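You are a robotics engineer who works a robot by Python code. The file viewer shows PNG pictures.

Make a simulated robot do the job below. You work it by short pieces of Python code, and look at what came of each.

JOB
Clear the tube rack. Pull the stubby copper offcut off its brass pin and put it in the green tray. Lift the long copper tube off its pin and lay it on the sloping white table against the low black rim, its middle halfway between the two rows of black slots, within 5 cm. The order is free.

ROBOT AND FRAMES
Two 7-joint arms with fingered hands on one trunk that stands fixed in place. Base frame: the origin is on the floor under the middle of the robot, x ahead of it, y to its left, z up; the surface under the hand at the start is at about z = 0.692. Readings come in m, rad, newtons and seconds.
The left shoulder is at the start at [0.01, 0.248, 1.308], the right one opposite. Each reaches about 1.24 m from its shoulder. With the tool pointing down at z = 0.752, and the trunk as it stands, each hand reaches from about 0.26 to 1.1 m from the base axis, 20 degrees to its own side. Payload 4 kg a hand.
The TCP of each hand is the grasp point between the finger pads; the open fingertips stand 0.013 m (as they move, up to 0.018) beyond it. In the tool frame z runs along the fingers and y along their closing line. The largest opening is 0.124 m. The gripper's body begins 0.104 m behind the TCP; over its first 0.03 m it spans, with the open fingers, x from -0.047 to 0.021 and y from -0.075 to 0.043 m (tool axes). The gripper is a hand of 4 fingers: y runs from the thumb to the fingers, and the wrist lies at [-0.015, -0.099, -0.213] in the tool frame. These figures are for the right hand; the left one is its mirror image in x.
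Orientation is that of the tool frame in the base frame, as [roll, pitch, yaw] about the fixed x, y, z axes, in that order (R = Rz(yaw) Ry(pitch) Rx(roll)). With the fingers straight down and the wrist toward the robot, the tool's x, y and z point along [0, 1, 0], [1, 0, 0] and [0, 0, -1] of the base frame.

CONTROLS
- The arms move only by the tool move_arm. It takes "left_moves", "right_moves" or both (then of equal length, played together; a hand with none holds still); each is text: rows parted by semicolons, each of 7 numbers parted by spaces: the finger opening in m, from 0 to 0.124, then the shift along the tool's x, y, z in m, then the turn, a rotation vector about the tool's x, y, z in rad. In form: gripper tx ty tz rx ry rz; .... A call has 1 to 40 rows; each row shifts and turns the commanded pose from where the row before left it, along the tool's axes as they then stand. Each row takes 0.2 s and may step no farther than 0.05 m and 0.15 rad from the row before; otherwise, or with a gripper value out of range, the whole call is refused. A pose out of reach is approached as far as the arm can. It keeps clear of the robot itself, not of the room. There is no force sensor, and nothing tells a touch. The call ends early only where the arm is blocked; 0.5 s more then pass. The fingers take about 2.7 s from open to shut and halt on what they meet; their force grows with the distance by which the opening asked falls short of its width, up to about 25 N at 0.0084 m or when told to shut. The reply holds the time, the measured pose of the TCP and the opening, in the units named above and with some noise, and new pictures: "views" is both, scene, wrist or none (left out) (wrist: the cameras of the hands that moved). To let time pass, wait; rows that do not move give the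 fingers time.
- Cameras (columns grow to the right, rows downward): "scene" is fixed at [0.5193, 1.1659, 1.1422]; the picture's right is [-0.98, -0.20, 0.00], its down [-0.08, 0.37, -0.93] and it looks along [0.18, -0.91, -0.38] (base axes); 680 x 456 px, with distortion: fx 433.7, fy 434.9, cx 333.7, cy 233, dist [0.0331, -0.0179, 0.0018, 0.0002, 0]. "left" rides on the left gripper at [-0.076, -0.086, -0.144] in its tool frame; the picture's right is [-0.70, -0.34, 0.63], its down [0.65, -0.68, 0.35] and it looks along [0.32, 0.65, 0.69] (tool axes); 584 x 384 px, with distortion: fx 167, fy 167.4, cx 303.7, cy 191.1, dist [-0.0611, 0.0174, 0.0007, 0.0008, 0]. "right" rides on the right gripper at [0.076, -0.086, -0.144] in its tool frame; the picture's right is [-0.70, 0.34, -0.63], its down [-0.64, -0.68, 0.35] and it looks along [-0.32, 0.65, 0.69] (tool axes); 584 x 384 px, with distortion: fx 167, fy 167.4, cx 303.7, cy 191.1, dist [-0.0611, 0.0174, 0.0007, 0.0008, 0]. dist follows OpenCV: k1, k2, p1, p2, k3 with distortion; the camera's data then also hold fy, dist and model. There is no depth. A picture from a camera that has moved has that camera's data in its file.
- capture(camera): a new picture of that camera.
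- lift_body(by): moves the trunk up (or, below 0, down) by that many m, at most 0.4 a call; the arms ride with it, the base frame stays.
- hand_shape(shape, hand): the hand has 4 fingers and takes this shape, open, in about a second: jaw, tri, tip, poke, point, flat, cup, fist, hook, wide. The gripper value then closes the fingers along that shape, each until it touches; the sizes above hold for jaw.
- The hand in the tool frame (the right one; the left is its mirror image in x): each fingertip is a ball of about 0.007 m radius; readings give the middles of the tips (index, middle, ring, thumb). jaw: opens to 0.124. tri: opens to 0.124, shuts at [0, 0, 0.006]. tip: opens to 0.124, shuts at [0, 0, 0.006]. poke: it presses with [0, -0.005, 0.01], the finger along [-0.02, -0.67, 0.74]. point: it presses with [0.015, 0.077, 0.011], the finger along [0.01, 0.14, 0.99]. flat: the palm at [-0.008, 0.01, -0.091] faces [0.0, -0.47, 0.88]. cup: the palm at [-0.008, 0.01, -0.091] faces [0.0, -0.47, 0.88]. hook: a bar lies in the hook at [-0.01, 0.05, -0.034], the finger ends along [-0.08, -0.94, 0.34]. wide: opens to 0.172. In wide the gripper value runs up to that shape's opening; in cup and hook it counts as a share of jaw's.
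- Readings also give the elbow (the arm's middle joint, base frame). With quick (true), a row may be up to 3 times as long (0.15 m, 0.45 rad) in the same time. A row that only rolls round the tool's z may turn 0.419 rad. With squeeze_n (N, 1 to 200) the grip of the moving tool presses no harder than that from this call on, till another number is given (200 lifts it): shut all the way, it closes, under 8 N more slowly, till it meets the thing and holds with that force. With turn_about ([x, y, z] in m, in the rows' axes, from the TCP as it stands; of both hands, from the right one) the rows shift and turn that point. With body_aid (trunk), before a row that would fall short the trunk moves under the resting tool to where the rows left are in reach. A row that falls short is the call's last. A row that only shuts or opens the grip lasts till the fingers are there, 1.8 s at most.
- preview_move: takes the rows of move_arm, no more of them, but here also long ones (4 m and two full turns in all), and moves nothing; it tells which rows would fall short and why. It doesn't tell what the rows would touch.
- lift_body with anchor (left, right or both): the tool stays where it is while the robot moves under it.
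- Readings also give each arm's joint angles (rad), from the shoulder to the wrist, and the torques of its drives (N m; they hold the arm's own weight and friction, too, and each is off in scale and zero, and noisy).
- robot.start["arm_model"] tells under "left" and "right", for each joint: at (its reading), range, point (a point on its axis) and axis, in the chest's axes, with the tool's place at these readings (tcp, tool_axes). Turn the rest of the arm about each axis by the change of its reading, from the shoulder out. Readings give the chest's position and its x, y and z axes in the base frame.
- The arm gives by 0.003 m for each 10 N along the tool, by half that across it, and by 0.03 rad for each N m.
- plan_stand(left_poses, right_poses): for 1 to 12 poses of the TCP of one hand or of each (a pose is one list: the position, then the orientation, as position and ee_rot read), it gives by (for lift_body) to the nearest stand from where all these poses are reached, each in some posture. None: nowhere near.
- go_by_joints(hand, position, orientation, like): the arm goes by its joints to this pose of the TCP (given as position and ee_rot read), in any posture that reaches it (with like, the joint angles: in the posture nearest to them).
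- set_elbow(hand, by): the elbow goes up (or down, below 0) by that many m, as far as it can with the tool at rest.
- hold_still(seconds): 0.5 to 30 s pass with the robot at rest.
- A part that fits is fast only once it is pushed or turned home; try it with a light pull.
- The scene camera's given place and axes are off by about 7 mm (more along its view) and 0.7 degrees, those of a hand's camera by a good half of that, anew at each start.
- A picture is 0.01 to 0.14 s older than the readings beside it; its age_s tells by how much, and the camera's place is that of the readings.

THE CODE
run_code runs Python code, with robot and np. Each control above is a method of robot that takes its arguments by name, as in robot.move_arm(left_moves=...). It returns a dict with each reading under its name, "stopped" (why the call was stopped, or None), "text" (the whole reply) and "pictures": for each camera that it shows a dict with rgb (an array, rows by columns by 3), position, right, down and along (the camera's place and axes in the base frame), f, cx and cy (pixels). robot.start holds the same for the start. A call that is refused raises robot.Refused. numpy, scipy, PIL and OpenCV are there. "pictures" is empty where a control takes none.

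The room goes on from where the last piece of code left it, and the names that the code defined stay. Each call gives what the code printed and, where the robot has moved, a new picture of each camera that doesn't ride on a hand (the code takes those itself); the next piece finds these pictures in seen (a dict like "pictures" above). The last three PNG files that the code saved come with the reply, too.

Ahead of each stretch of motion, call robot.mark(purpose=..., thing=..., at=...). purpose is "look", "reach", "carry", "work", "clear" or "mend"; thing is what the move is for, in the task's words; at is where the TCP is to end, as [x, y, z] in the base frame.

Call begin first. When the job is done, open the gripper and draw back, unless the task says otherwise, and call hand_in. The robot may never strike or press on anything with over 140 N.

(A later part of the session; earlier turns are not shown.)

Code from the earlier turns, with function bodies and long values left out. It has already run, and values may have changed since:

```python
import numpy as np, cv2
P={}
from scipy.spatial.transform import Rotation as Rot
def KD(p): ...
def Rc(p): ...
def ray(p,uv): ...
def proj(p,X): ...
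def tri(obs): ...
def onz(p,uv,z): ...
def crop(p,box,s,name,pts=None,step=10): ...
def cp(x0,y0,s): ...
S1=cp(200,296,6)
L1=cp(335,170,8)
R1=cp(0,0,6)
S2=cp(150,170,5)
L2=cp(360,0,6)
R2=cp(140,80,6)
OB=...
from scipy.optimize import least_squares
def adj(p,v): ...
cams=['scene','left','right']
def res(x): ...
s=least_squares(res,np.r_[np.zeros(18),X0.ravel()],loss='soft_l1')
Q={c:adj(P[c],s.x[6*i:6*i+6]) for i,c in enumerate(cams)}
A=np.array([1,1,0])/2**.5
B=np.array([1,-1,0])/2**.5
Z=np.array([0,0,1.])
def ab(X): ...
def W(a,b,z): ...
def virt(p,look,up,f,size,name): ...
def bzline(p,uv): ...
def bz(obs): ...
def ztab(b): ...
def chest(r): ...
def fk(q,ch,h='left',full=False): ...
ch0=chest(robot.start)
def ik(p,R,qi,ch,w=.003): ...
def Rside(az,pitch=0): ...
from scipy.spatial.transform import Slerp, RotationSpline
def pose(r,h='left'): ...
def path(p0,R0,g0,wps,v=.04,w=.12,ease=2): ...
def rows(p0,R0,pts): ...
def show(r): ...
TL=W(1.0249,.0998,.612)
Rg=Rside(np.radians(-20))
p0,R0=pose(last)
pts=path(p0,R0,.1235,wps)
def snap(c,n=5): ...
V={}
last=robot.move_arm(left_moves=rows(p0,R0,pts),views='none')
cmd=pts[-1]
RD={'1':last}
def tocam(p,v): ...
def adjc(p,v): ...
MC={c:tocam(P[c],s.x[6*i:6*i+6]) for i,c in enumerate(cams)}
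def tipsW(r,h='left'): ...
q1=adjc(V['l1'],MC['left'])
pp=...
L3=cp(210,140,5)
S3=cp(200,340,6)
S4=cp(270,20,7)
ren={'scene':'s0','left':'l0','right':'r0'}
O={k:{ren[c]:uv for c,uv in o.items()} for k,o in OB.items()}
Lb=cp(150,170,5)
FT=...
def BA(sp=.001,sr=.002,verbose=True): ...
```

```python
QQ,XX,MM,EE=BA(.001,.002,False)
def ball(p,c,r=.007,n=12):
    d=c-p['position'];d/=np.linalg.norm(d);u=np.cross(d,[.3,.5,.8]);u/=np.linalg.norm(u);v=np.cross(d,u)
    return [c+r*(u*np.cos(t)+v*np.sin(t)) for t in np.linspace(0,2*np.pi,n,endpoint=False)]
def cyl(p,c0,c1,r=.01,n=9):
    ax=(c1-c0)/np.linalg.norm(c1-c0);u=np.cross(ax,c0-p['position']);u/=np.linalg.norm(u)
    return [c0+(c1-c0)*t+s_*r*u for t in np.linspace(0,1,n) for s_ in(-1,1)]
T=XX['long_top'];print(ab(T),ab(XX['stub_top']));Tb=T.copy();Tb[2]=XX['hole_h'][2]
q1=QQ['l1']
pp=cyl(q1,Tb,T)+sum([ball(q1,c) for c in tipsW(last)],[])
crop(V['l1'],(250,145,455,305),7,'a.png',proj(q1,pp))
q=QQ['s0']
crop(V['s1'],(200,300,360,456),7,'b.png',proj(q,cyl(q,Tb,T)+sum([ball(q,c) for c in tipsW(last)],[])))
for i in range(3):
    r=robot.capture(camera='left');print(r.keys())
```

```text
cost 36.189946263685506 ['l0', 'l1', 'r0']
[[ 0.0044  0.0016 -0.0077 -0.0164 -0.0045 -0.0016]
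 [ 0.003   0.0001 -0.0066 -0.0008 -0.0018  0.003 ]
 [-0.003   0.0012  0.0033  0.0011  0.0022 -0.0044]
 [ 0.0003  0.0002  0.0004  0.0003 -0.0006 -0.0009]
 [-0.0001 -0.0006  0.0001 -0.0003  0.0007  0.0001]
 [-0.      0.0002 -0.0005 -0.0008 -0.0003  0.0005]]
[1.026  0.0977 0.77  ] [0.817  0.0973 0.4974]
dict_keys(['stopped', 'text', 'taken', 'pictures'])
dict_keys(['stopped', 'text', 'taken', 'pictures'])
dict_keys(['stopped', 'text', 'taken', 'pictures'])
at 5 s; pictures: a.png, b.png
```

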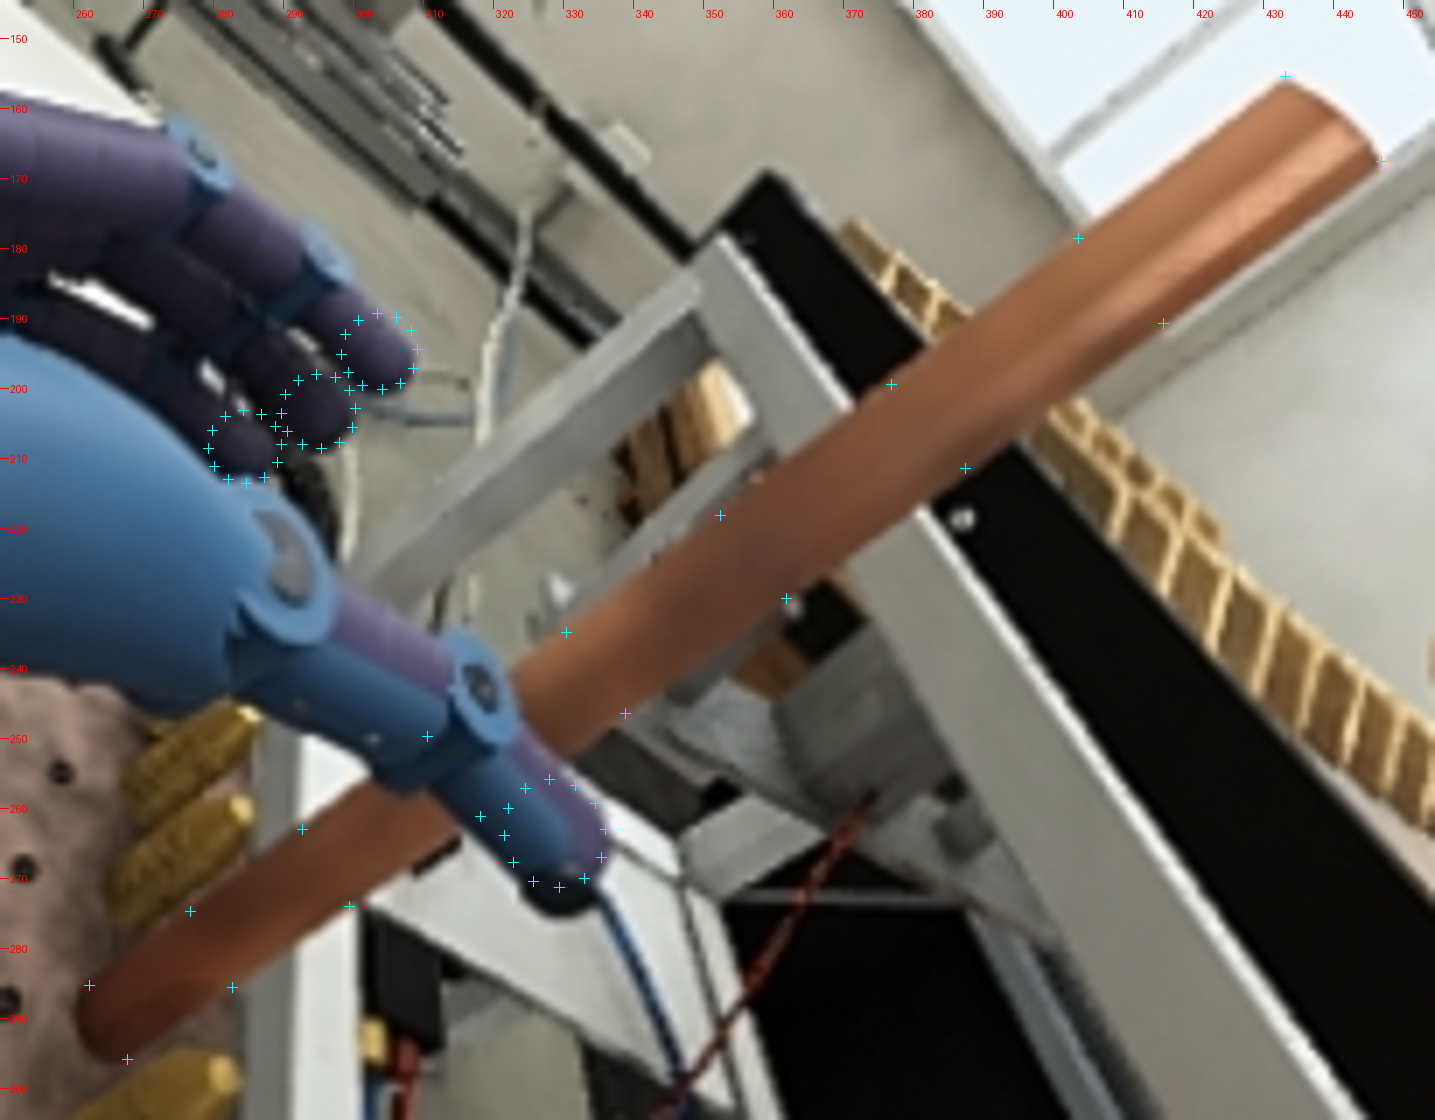

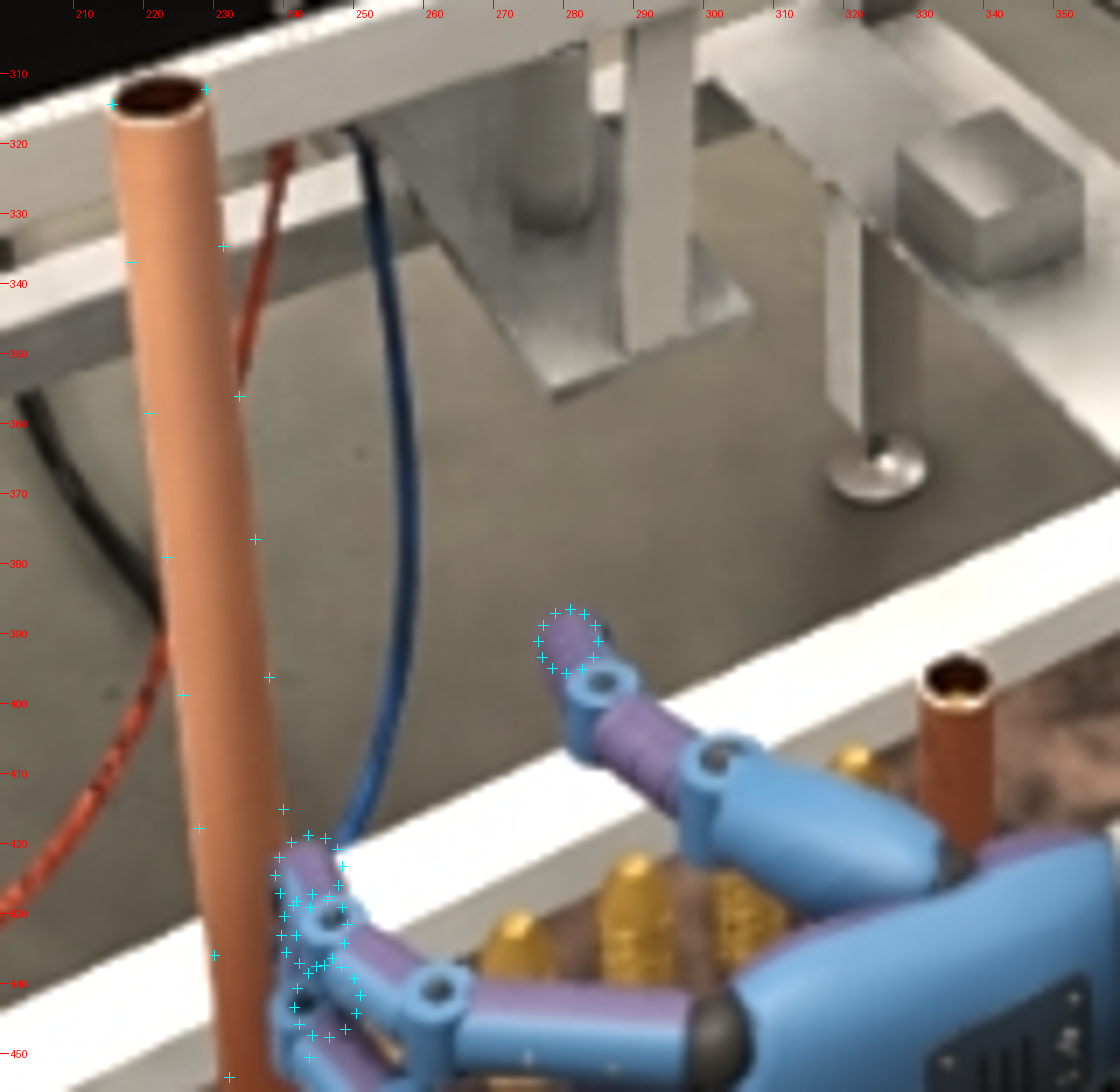

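```python
FT=[f for f in FT if not (f[0][0]=='l' and f[3]==3)]
QQ,XX,MM,EE=BA(.001,.002,False)
T=XX['long_top']-EE['l1'][:3];print(ab(T))
TL=np.array([T[0],T[1],.607])
def go(wps,g0=None,v=.04,w=.12,ease=2,**kw):
    global last
    p0,R0=pose(last)
    pts=path(p0,R0,last['left_gripper_width'] if g0 is None else g0,wps,v,w,ease)
    last=robot.move_arm(left_moves=rows(p0,R0,pts),views='none',**kw)
    show(last);p,R=pose(last);print(' n',len(pts),'err',ab(p-wps[-1][0]),Rot.from_matrix(R@wps[-1][1].T).as_rotvec())
go([(TL-.001*Rg[:,2],Rg,.05)],g0=.075,v=.025,ease=1)
V['l2']=snap('left');V['s2']=snap('scene');RD['2']=last
q=adjc(V['l2'],MM[1]);Tb=T.copy();Tb[2]=.44
crop(V['l2'],(230,110,500,340),5,'a.png',proj(q,cyl(q,Tb,T)+sum([ball(q,c) for c in tipsW(last)],[])))
q=QQ['s0']
crop(V['s2'],(180,300,340,456),7,'b.png',proj(q,sum([ball(q,c) for c in tipsW(last)],[])))
p,R=pose(last);print('tube in tool',R.T@(TL-p))
```

```text
cost 29.940467809521852 ['l0', 'l1', 'r0']
[[ 0.0041  0.002  -0.0081 -0.0158 -0.004  -0.0015]
 [ 0.0032  0.0008 -0.0072 -0.     -0.0022  0.0026]
 [-0.003   0.0012  0.003   0.0007  0.0028 -0.0047]
 [ 0.0004  0.      0.0003  0.0003 -0.0005 -0.0007]
 [-0.     -0.0003  0.0001 -0.0003  0.0007  0.0002]
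 [-0.0001  0.0001 -0.0004 -0.0009 -0.0003  0.0004]]
[1.026  0.0977 0.7699]
stopped None t 7.0 abz [1.0257 0.0981 0.6043] xyz [0.7947 0.6559 0.6043] w 0.0516
 q [0.525, 0.157, 1.121, 0.583, 1.836, -0.747, -0.897] tau [30.99, 19.97, -4.9, 11.79, -0.33, -0.37, 0.29] elbow [0.2782, 0.3668, 0.8772] chest [-0.0244, 0.003, 1.3075]
 tips [[-0.0076, 0.0331, 0.0049], [0.0085, 0.0322, 0.0039], [0.0252, 0.033, 0.0], [0.0, -0.0326, 0.0066]]
 n 4 err [ 0.0001  0.0014 -0.0027] [-0.0009  0.0015 -0.0009]
tube in tool [-0.0027  0.0005 -0.0003]
at 7 s; pictures: scene, a.png, b.png
```

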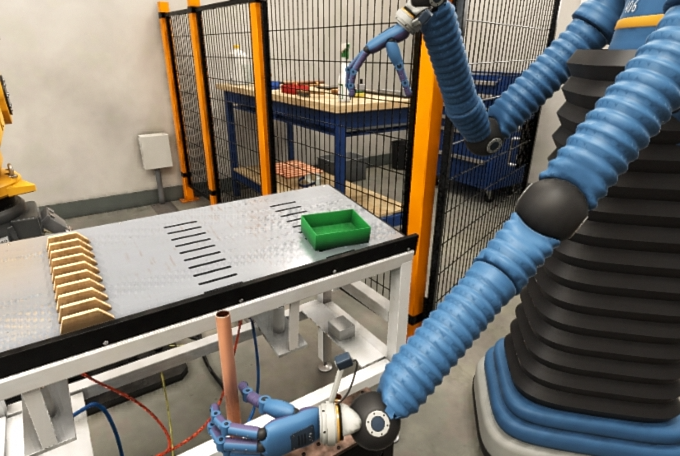

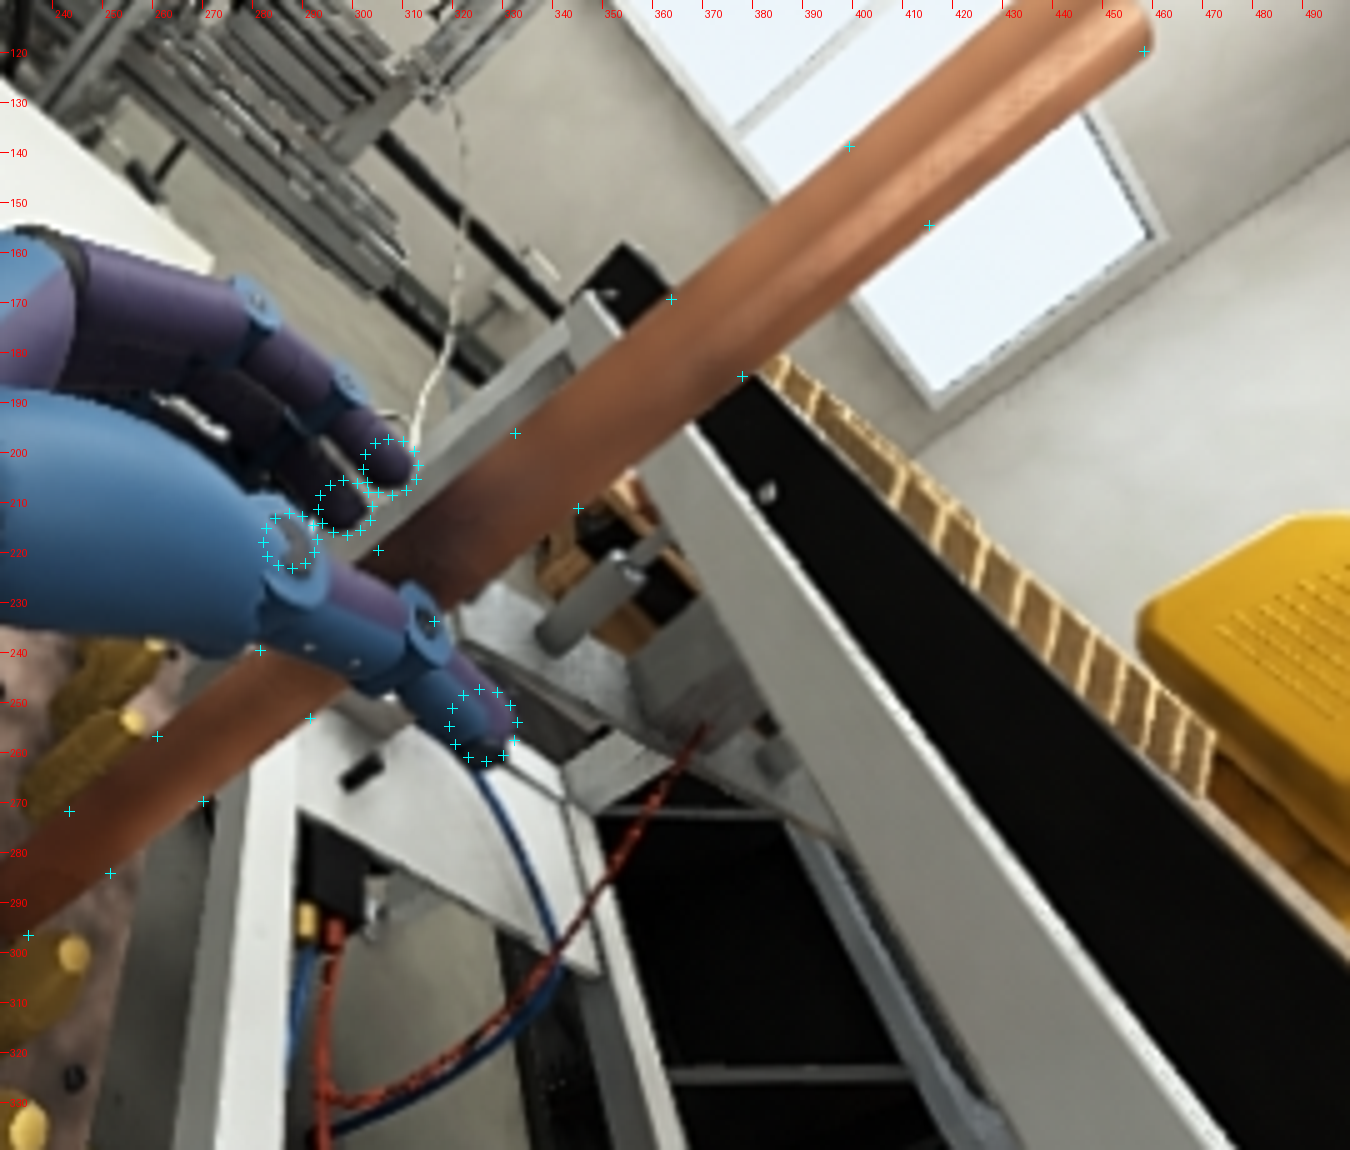

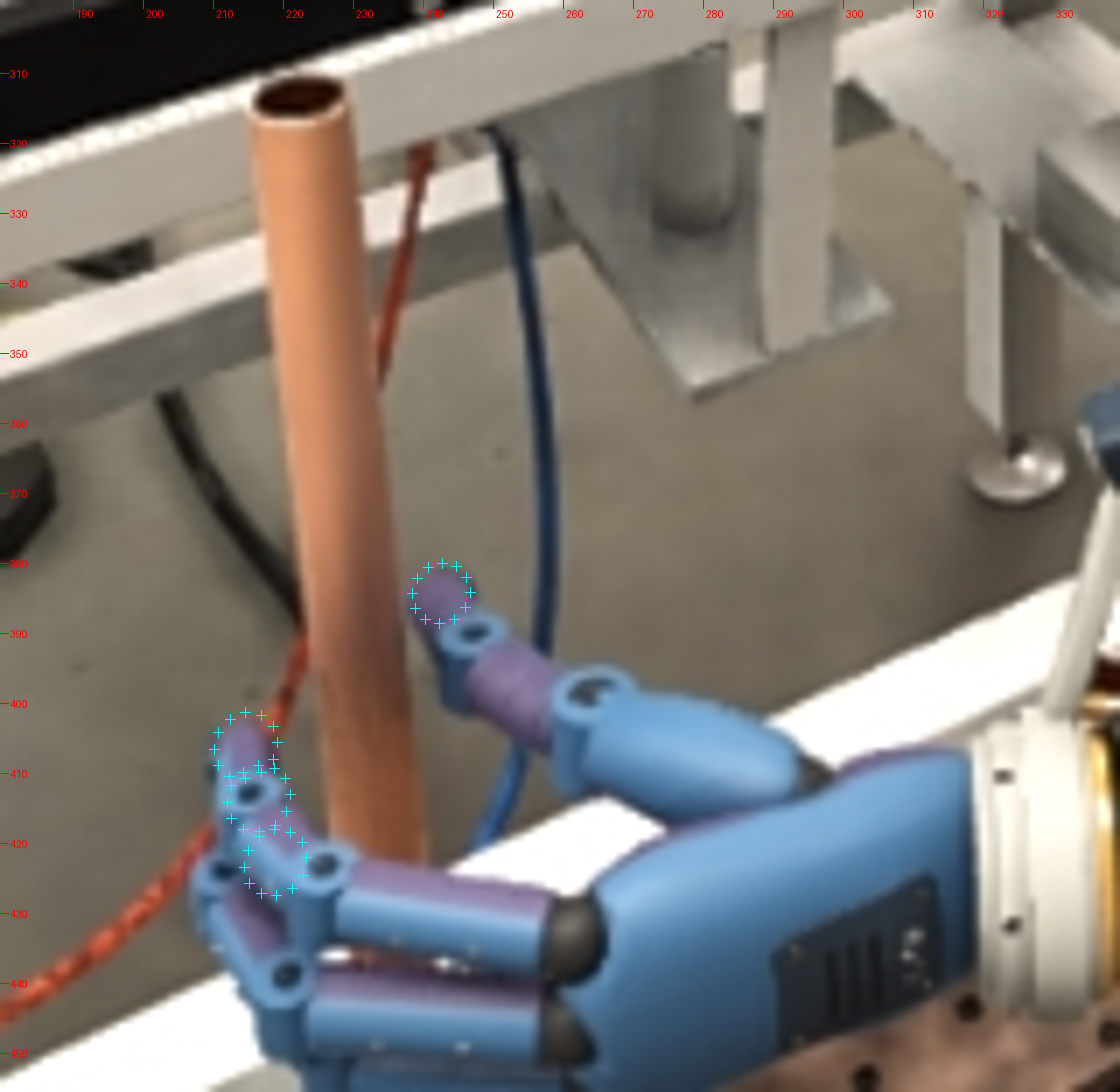

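```python
last=robot.move_arm(left_moves='0 0 0 0 0 0 0',views='none');show(last)
V['l3']=snap('left');V['s3']=snap('scene');RD['3']=last
q=adjc(V['l3'],MM[1])
crop(V['l3'],(210,90,480,320),5,'a.png',proj(q,cyl(q,Tb,T)+sum([ball(q,c) for c in tipsW(last)],[])))
q=QQ['s0']
crop(V['s3'],(180,300,340,456),7,'b.png',proj(q,cyl(q,Tb,T)))
```

```text
stopped None t 8.9 abz [1.0256 0.0983 0.6044] xyz [0.7947 0.6557 0.6044] w 0.0196
 q [0.525, 0.157, 1.121, 0.583, 1.838, -0.747, -0.897] tau [30.75, 19.91, -4.93, 9.35, 0.06, -0.59, 0.4] elbow [0.2782, 0.3668, 0.8772] chest [-0.0244, 0.003, 1.3075]
 tips [[-0.0095, 0.0176, 0.0051], [0.0091, 0.0175, 0.0054], [0.0254, 0.0173, 0.0014], [-0.0001, -0.0149, 0.0084]]
at 9 s; pictures: scene, a.png, b.png
```

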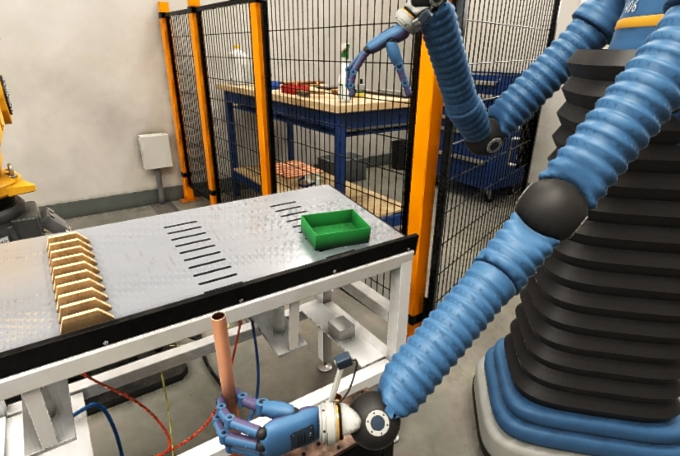

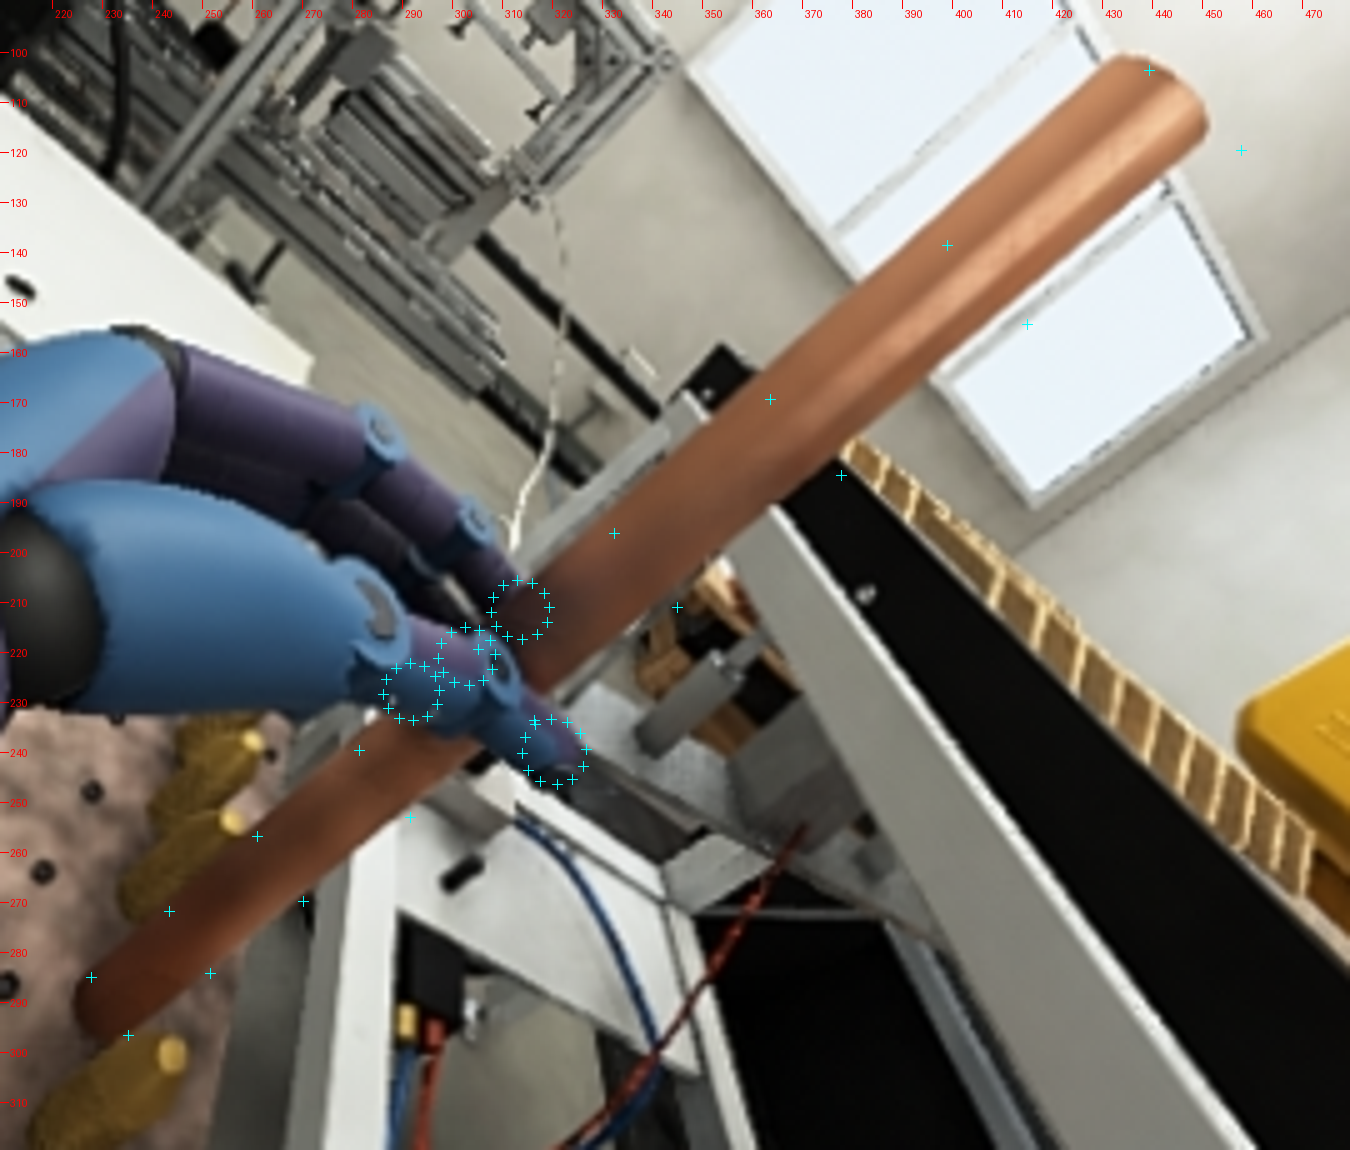

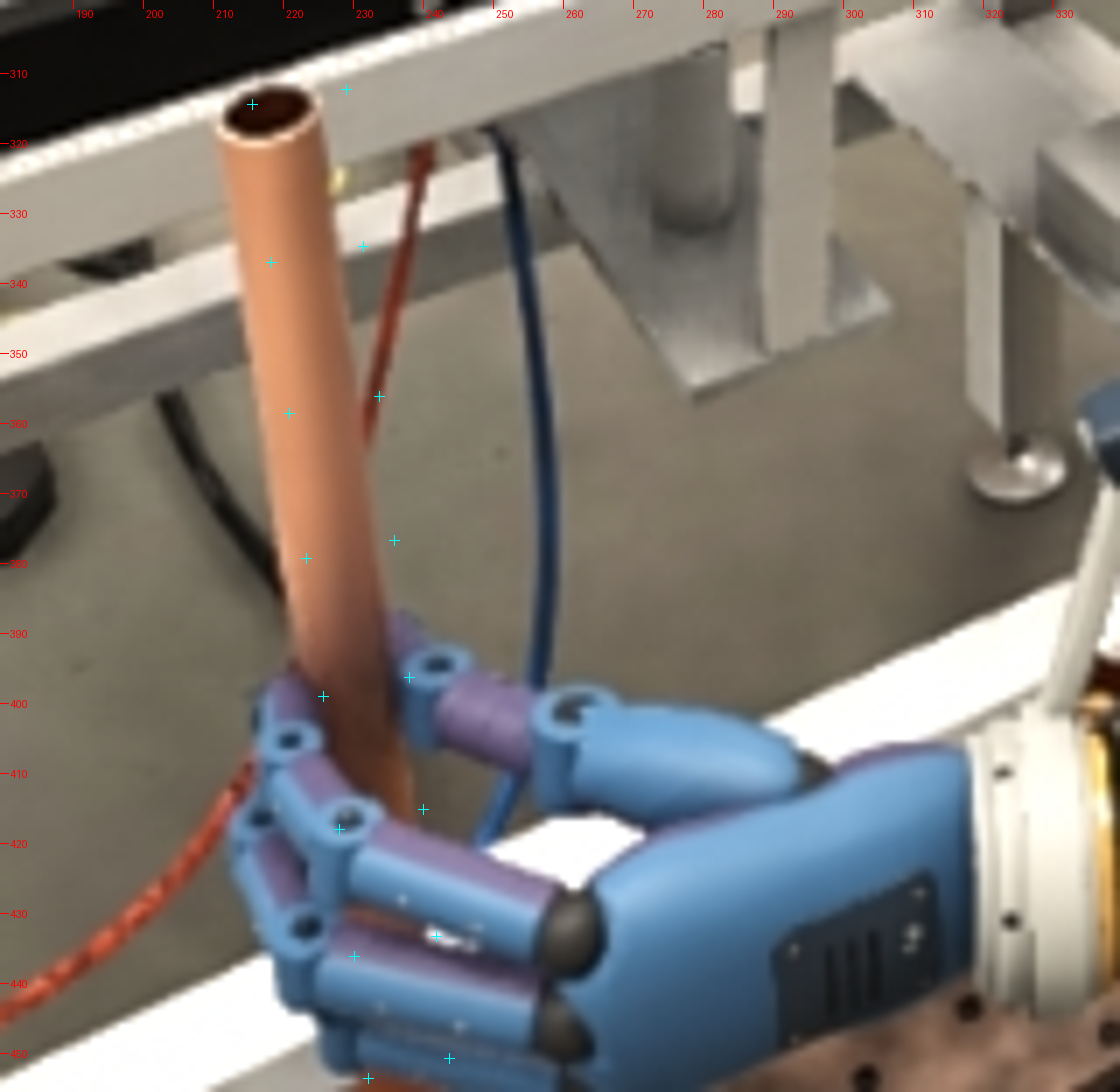

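```python
def fitline(obs,x0,z0,z1,ax=2):
    # obs: (camera,[edge pixels]); returns two points of the axis
    def mk(x): return np.array([x[0],x[1],z0]),np.array([x[2],x[3],z1])
    def f(x):
        a,b=mk(x);u=(b-a)/np.linalg.norm(b-a);r=[]
        for p,uvs in obs:
            for uv in uvs:
                o,d=ray(p,uv);n=np.cross(u,d);n/=np.linalg.norm(n);r.append(abs((o-a)@n)-x[4])
        return np.array(r)
    s=least_squares(f,np.r_[x0,.01]);return mk(s.x),s.x[4],s.fun
Lc=cp(210,90,5);Sc=cp(180,300,7)
q3=adjc(V['l3'],MM[1])
Tt,e=tri([(QQ['s0'],Sc(270,114)),(q3,Lc(1157,98))]);print(Tt,e)
(a_,b_),r_,f_=fitline([(q3,[Lc(1107,62),Lc(1203,140),Lc(857,284),Lc(930,374),Lc(80,988),Lc(135,1033),Lc(300,900)]),(QQ['s0'],[Sc(217,120),Sc(323,110),Sc(286,600),Sc(381,600)])],np.r_[T[:2],T[:2]],.44,.77)
p,R=pose(last)
print(ab(a_),ab(b_),r_,f_);print(R.T@(a_-p),R.T@(b_-p))
```

```text
[0.7982 0.6632 0.7698] [0.0002, 0.0002]
[1.0289 0.0998 0.44  ] [1.0334 0.0954 0.77  ] 0.01068830033830889 [-0.0003  0.      0.0005  0.0001 -0.0003 -0.0003  0.      0.0003  0.0003
 -0.0002 -0.0001]
[0.1644 0.0023 0.0031] [-0.1656  0.0083  0.0004]
at 9 s; pictures: none, as the robot has not moved
```

```python
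robot.mark(purpose='carry',thing='long copper tube',at=[float(x) for x in W(.803,.338,.697)])
p,R=pose(last)
go([(p+.085*Z,R,0)],g0=0,v=.015,ease=2)
V['l4']=snap('left');V['s4']=snap('scene');RD['4']=last
q=adjc(V['l4'],MM[1]);p4,R4=pose(last)
a4=p4+R4@R.T@(a_-p);b4=p4+R4@R.T@(b_-p)
crop(V['l4'],(170,90,480,384),4,'a.png',proj(q,cyl(q,a4,b4)))
q=QQ['s0']
crop(V['s4'],(160,240,340,456),5,'b.png',proj(q,cyl(q,a4,b4)))
```

```text
stopped None t 10.9 abz [1.0235 0.0974 0.6887] xyz [0.7926 0.6548 0.6887] w 0.0194
 q [0.431, 0.052, 0.972, 0.981, 1.672, -0.607, -0.517] tau [29.97, 18.54, -6.69, 14.96, 0.48, -0.22, 0.16] elbow [0.2444, 0.304, 0.847] chest [-0.0243, 0.0033, 1.3055]
 tips [[-0.0066, 0.0171, 0.005], [0.0095, 0.0167, 0.0045], [0.0249, 0.0173, -0.0001], [-0.0003, -0.0154, 0.0085]]
 n 8 err [-0.0021 -0.0008 -0.0007] [-0.0008 -0.0024 -0.001 ]
at 11 s; pictures: scene, a.png, b.png
```

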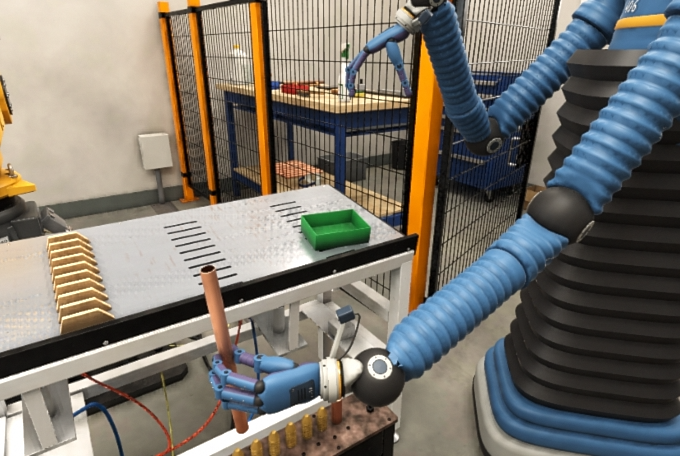

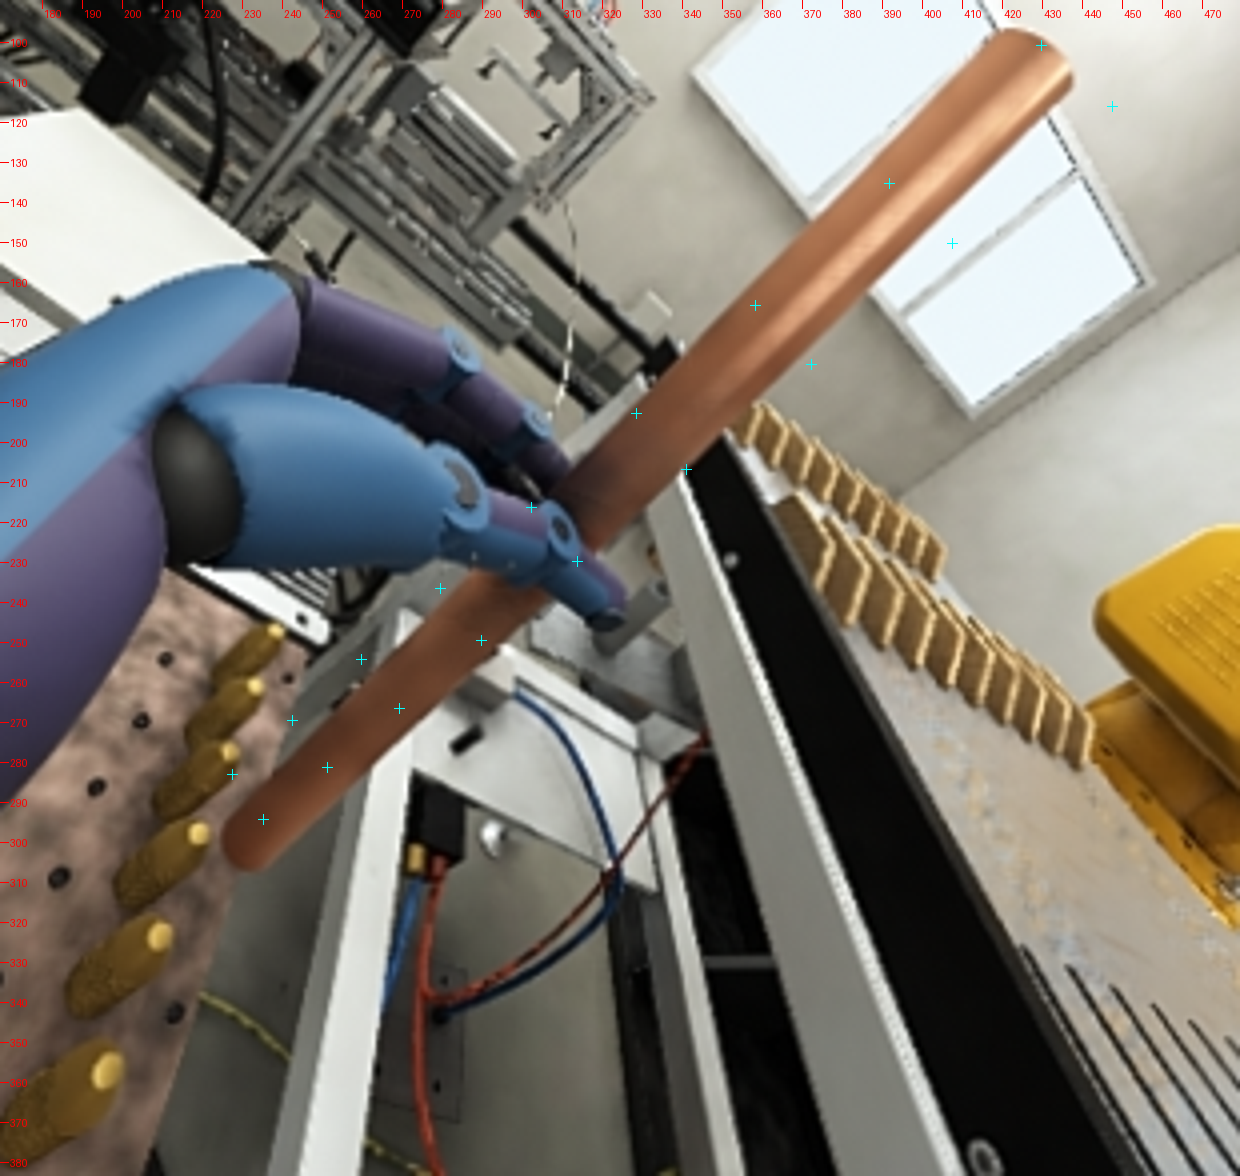

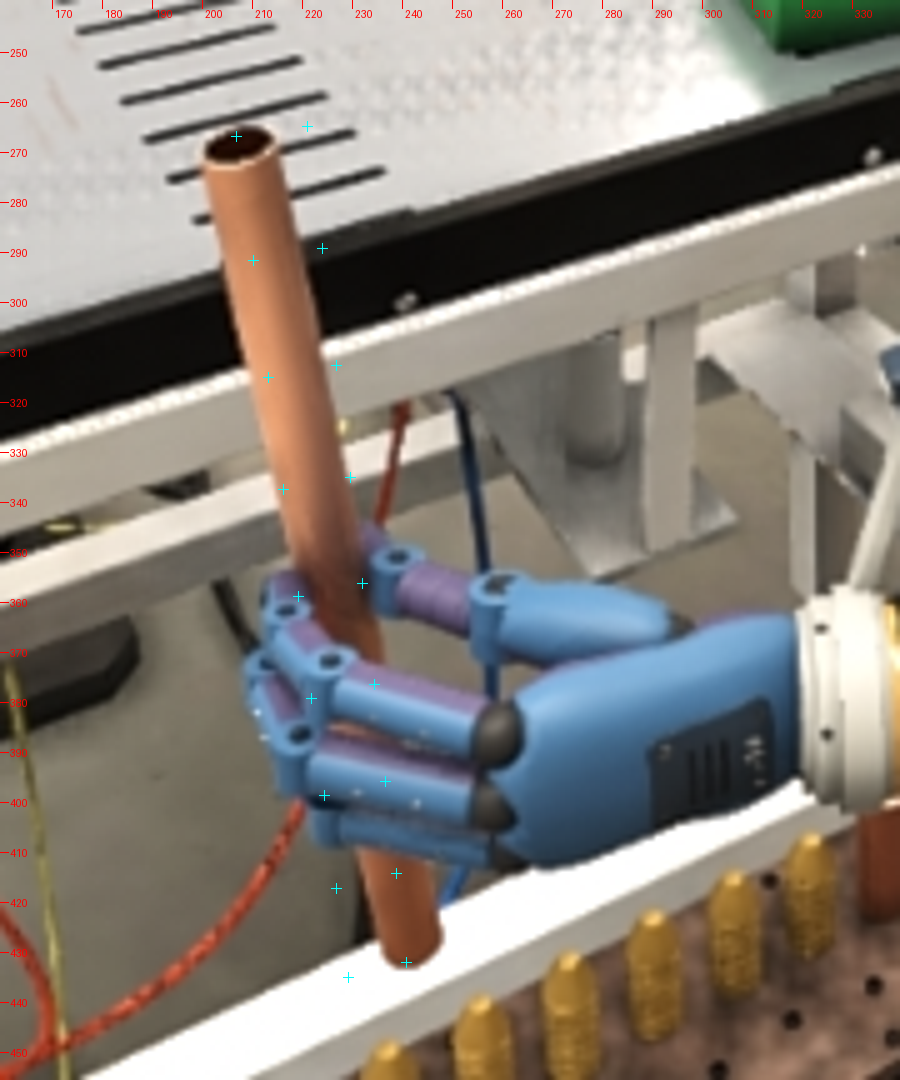

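```python
Ld=cp(170,90,4);Sd=cp(160,240,5)
q4=adjc(V['l4'],MM[1])
Tt,e=tri([(QQ['s0'],Sd(240,146)),(q4,Ld(1031,60))]);print(Tt,e)
Tb_,e=tri([(QQ['s0'],Sd(411,943)),(q4,Ld(249,840))]);print(Tb_,e,np.linalg.norm(Tt-Tb_))
et=R4.T@(Tt-p4);eb=R4.T@(Tb_-p4);print(et,eb)
ut=(eb-et)/np.linalg.norm(eb-et);ct=(eb+et)/2;print(ut,ct)
def place_R(ut,tilt=.132):
    Rp=np.array([A,B*np.cos(tilt)+Z*np.sin(tilt),-Z*np.cos(tilt)+B*np.sin(tilt)]).T
    v=np.cross(ut,[1,0,0]);return Rp@Rot.from_rotvec(v/np.linalg.norm(v)*np.arcsin(np.linalg.norm(v))).as_matrix()
Rpl=place_R(ut);print(Rpl@ut)
amid=np.mean([ab(XX[k])[0] for k in ['A1far','A1near','A9far','A9near','B9far','B9near','B8far','B8near']]);print('amid',amid)
tab=np.array([ab(XX[k]) for k in XX if k[0] in 'AB' and k[1]!='0'])
co=np.linalg.lstsq(np.c_[np.ones(len(tab)),tab[:,0]-.8,tab[:,1]-.3],tab[:,2],rcond=None)[0];print(co)
ztab=lambda b:co[0]+co[2]*(b-.3)
print('rim',bz([(QQ['s0'],S2(650,510)),(QQ['r0'],R2(106,520))]),bz([(QQ['s0'],S2(650,520)),(QQ['r0'],R2(62,520))]))
for k in XX:
    if k.startswith('tray'): print(k,ab(XX[k]))
sl=Slerp([0,1],Rot.from_matrix([R4,Rpl]))
Cp=W(amid,.338,ztab(.338)+.05)
wps=[(W(.93,.15,.80),sl(.5).as_matrix(),0),(W(.82,.30,.80),sl(.95).as_matrix(),0),(Cp-Rpl@ct,Rpl,0)]
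pts=path(p4,R4,0,wps,.035,.11)
q=np.array(last['left_joint angles'])
for p,R,g in pts:
    q,e=ik(p,R,q,ch0);print(ab(p).round(3),ab(p+R@et).round(3),ab(p+R@eb).round(3),q.round(2))
print(robot.preview_move(left_moves=rows(p4,R4,pts))['text'])
```

```text
[0.8004 0.6733 0.8542] [0.0004, 0.0004]
[0.7902 0.6423 0.5241] [0.0004, 0.0004] 0.3317688027793766
[-0.1655  0.0201  0.0011] [ 0.1646 -0.0126  0.0019]
[ 0.9951 -0.0986  0.0026] [-0.0004  0.0037  0.0015]
[0.7071 0.7071 0.    ]
amid 0.8026888438415127
[0.6784 0.0058 0.1306]
rim [0.2947 0.697 ] [0.2807 0.7004]
trayFL [0.7041 0.3577 0.729 ]
trayFR [0.685  0.4625 0.7426]
trayNL [0.5588 0.3326 0.7262]
trayNR [0.5393 0.4369 0.7389]
[1.021 0.098 0.694] [1.037 0.094 0.86 ] [1.013 0.101 0.529] [ 0.43  0.07  0.97  0.96  1.67 -0.63 -0.54]
[1.016 0.098 0.704] [1.026 0.102 0.871] [1.014 0.094 0.539] [ 0.41  0.08  0.93  1.    1.65 -0.65 -0.53]
[1.009 0.1   0.719] [1.009 0.115 0.885] [1.016 0.086 0.555] [ 0.39  0.09  0.89  1.04  1.61 -0.69 -0.51]
[1.001 0.103 0.734] [0.991 0.128 0.898] [1.018 0.079 0.571] [ 0.37  0.11  0.85  1.08  1.58 -0.74 -0.51]
[0.993 0.107 0.748] [0.972 0.142 0.909] [1.02  0.074 0.588] [ 0.35  0.13  0.81  1.12  1.55 -0.78 -0.51]
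[0.984 0.111 0.76 ] [0.953 0.155 0.918] [1.022 0.07  0.605] [ 0.33  0.16  0.77  1.15  1.53 -0.82 -0.52]
[0.975 0.117 0.772] [0.933 0.168 0.924] [1.025 0.069 0.621] [ 0.32  0.18  0.73  1.19  1.5  -0.86 -0.53]
[0.967 0.123 0.781] [0.913 0.18  0.928] [1.027 0.069 0.637] [ 0.31  0.2   0.69  1.21  1.48 -0.9  -0.55]
[0.958 0.129 0.789] [0.892 0.192 0.929] [1.029 0.071 0.652] [ 0.3   0.22  0.66  1.24  1.46 -0.94 -0.56]
[0.948 0.136 0.795] [0.871 0.203 0.927] [1.031 0.075 0.666] [ 0.3   0.25  0.62  1.26  1.44 -0.98 -0.59]
[0.939 0.143 0.799] [0.85  0.213 0.922] [1.032 0.08  0.678] [ 0.29  0.27  0.58  1.28  1.42 -1.02 -0.62]
[0.929 0.151 0.8  ] [0.83  0.221 0.914] [1.033 0.087 0.689] [ 0.29  0.29  0.54  1.29  1.4  -1.06 -0.65]
[0.919 0.16  0.8  ] [0.809 0.23  0.904] [1.033 0.096 0.699] [ 0.29  0.31  0.5   1.31  1.38 -1.09 -0.68]
[0.908 0.172 0.8  ] [0.788 0.241 0.893] [1.031 0.11  0.709] [ 0.29  0.32  0.45  1.33  1.35 -1.12 -0.7 ]
[0.896 0.186 0.8  ] [0.767 0.252 0.882] [1.028 0.127 0.72 ] [ 0.3   0.34  0.4   1.35  1.32 -1.14 -0.73]
[0.884 0.201 0.8  ] [0.746 0.263 0.871] [1.023 0.147 0.73 ] [ 0.31  0.35  0.34  1.37  1.28 -1.16 -0.75]
[0.871 0.218 0.8  ] [0.726 0.275 0.86 ] [1.018 0.17  0.741] [ 0.32  0.36  0.29  1.38  1.24 -1.19 -0.76]
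[0.859 0.236 0.8  ] [0.708 0.286 0.849] [1.012 0.194 0.752] [ 0.33  0.37  0.23  1.4   1.19 -1.21 -0.78]
[0.848 0.254 0.8  ] [0.691 0.296 0.838] [1.005 0.22  0.762] [ 0.35  0.38  0.17  1.41  1.15 -1.23 -0.79]
[0.837 0.271 0.8  ] [0.676 0.305 0.827] [0.998 0.246 0.773] [ 0.38  0.38  0.11  1.42  1.1  -1.26 -0.81]
[0.827 0.288 0.8  ] [0.662 0.312 0.816] [0.99  0.273 0.783] [ 0.41  0.39  0.04  1.42  1.06 -1.28 -0.83]
[0.816 0.307 0.796] [0.65  0.32  0.803] [0.981 0.301 0.787] [ 0.43  0.38 -0.02  1.42  1.01 -1.3  -0.85]
[0.809 0.322 0.766] [0.643 0.33  0.768] [0.974 0.321 0.761] [ 0.44  0.37 -0.06  1.37  0.98 -1.28 -0.89]
[0.805 0.33  0.745] [0.639 0.335 0.745] [0.97  0.332 0.743] [ 0.45  0.35 -0.08  1.33  0.97 -1.26 -0.92]
[0.803 0.334 0.734] [0.637 0.338 0.733] [0.969 0.338 0.733] [ 0.45  0.35 -0.09  1.32  0.96 -1.25 -0.94]
every row is in reach
left fingertips at the last pose, as now bent (base frame): [[0.813, 0.313, 0.733], [0.825, 0.324, 0.733], [0.836, 0.334, 0.738], [0.797, 0.342, 0.725]]
at 11 s; pictures: scene
```

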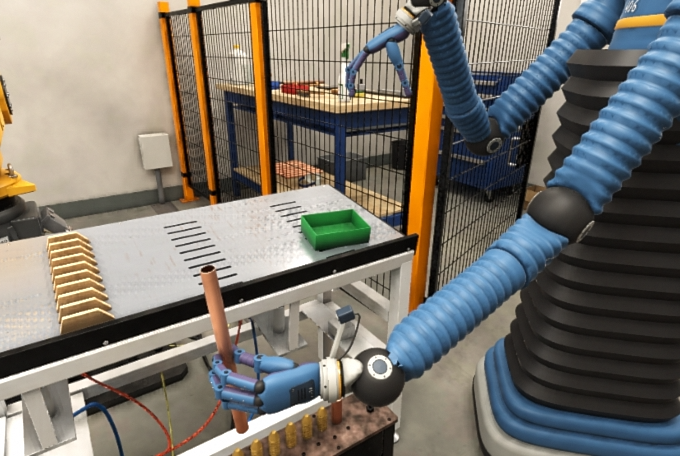

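```python
nT=np.array(-B*np.sin(.13)+Z*np.cos(.13))
# turn so that the end near the tray lies nearer the rim
Ry=Rot.from_rotvec(-nT*np.radians(2.5)).as_matrix()
Rpl2=Ry@place_R(ut,.13);print(ab(Rpl2@ut))
assert ab(Rpl2@ut)[1]>0
sl=Slerp([0,1],Rot.from_matrix([R4,Rpl2]))
Cp=W(amid+.003,.325,.755)
go([(W(.93,.15,.80),sl(.5).as_matrix(),0),(W(.825,.295,.795),sl(.95).as_matrix(),0),(Cp-Rpl2@ct,Rpl2,0)],g0=0,v=.035,w=.12)
V['l5']=snap('left');V['s5']=snap('scene');RD['5']=last
q=adjc(V['l5'],MM[1]);p5,R5=pose(last)
rimp=[W(a,.2947,.697) for a in np.arange(.6,1.05,.05)]+[XX[k] for k in XX if k[0] in 'AB' or k.startswith('tray')]
crop(V['l5'],(150,30,584,384),3,'a.png',proj(q,cyl(q,p5+R5@et,p5+R5@eb)+rimp),step=20)
q=QQ['s0']
crop(V['s5'],(160,170,400,320),6,'b.png',proj(q,cyl(q,p5+R5@et,p5+R5@eb)))
```

```text
[0.999  0.0433 0.0057]
stopped None t 16.5 abz [0.8081 0.3222 0.7557] xyz [0.7992 0.3436 0.7557] w 0.018
 q [0.447, 0.38, -0.091, 1.368, 0.993, -1.295, -0.941] tau [36.35, 19.24, 4.13, 14.92, 0.42, 0.65, 0.5] elbow [0.2517, 0.4381, 0.8866] chest [-0.0239, 0.0033, 1.3053]
 tips [[-0.0071, 0.0182, 0.0059], [0.0095, 0.0167, 0.0045], [0.0264, 0.0168, 0.0005], [-0.0009, -0.0153, 0.0071]]
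 n 23 err [ 0.0014  0.001  -0.0003] [ 0.     -0.      0.0035]
at 17 s; pictures: scene, a.png, b.png
```

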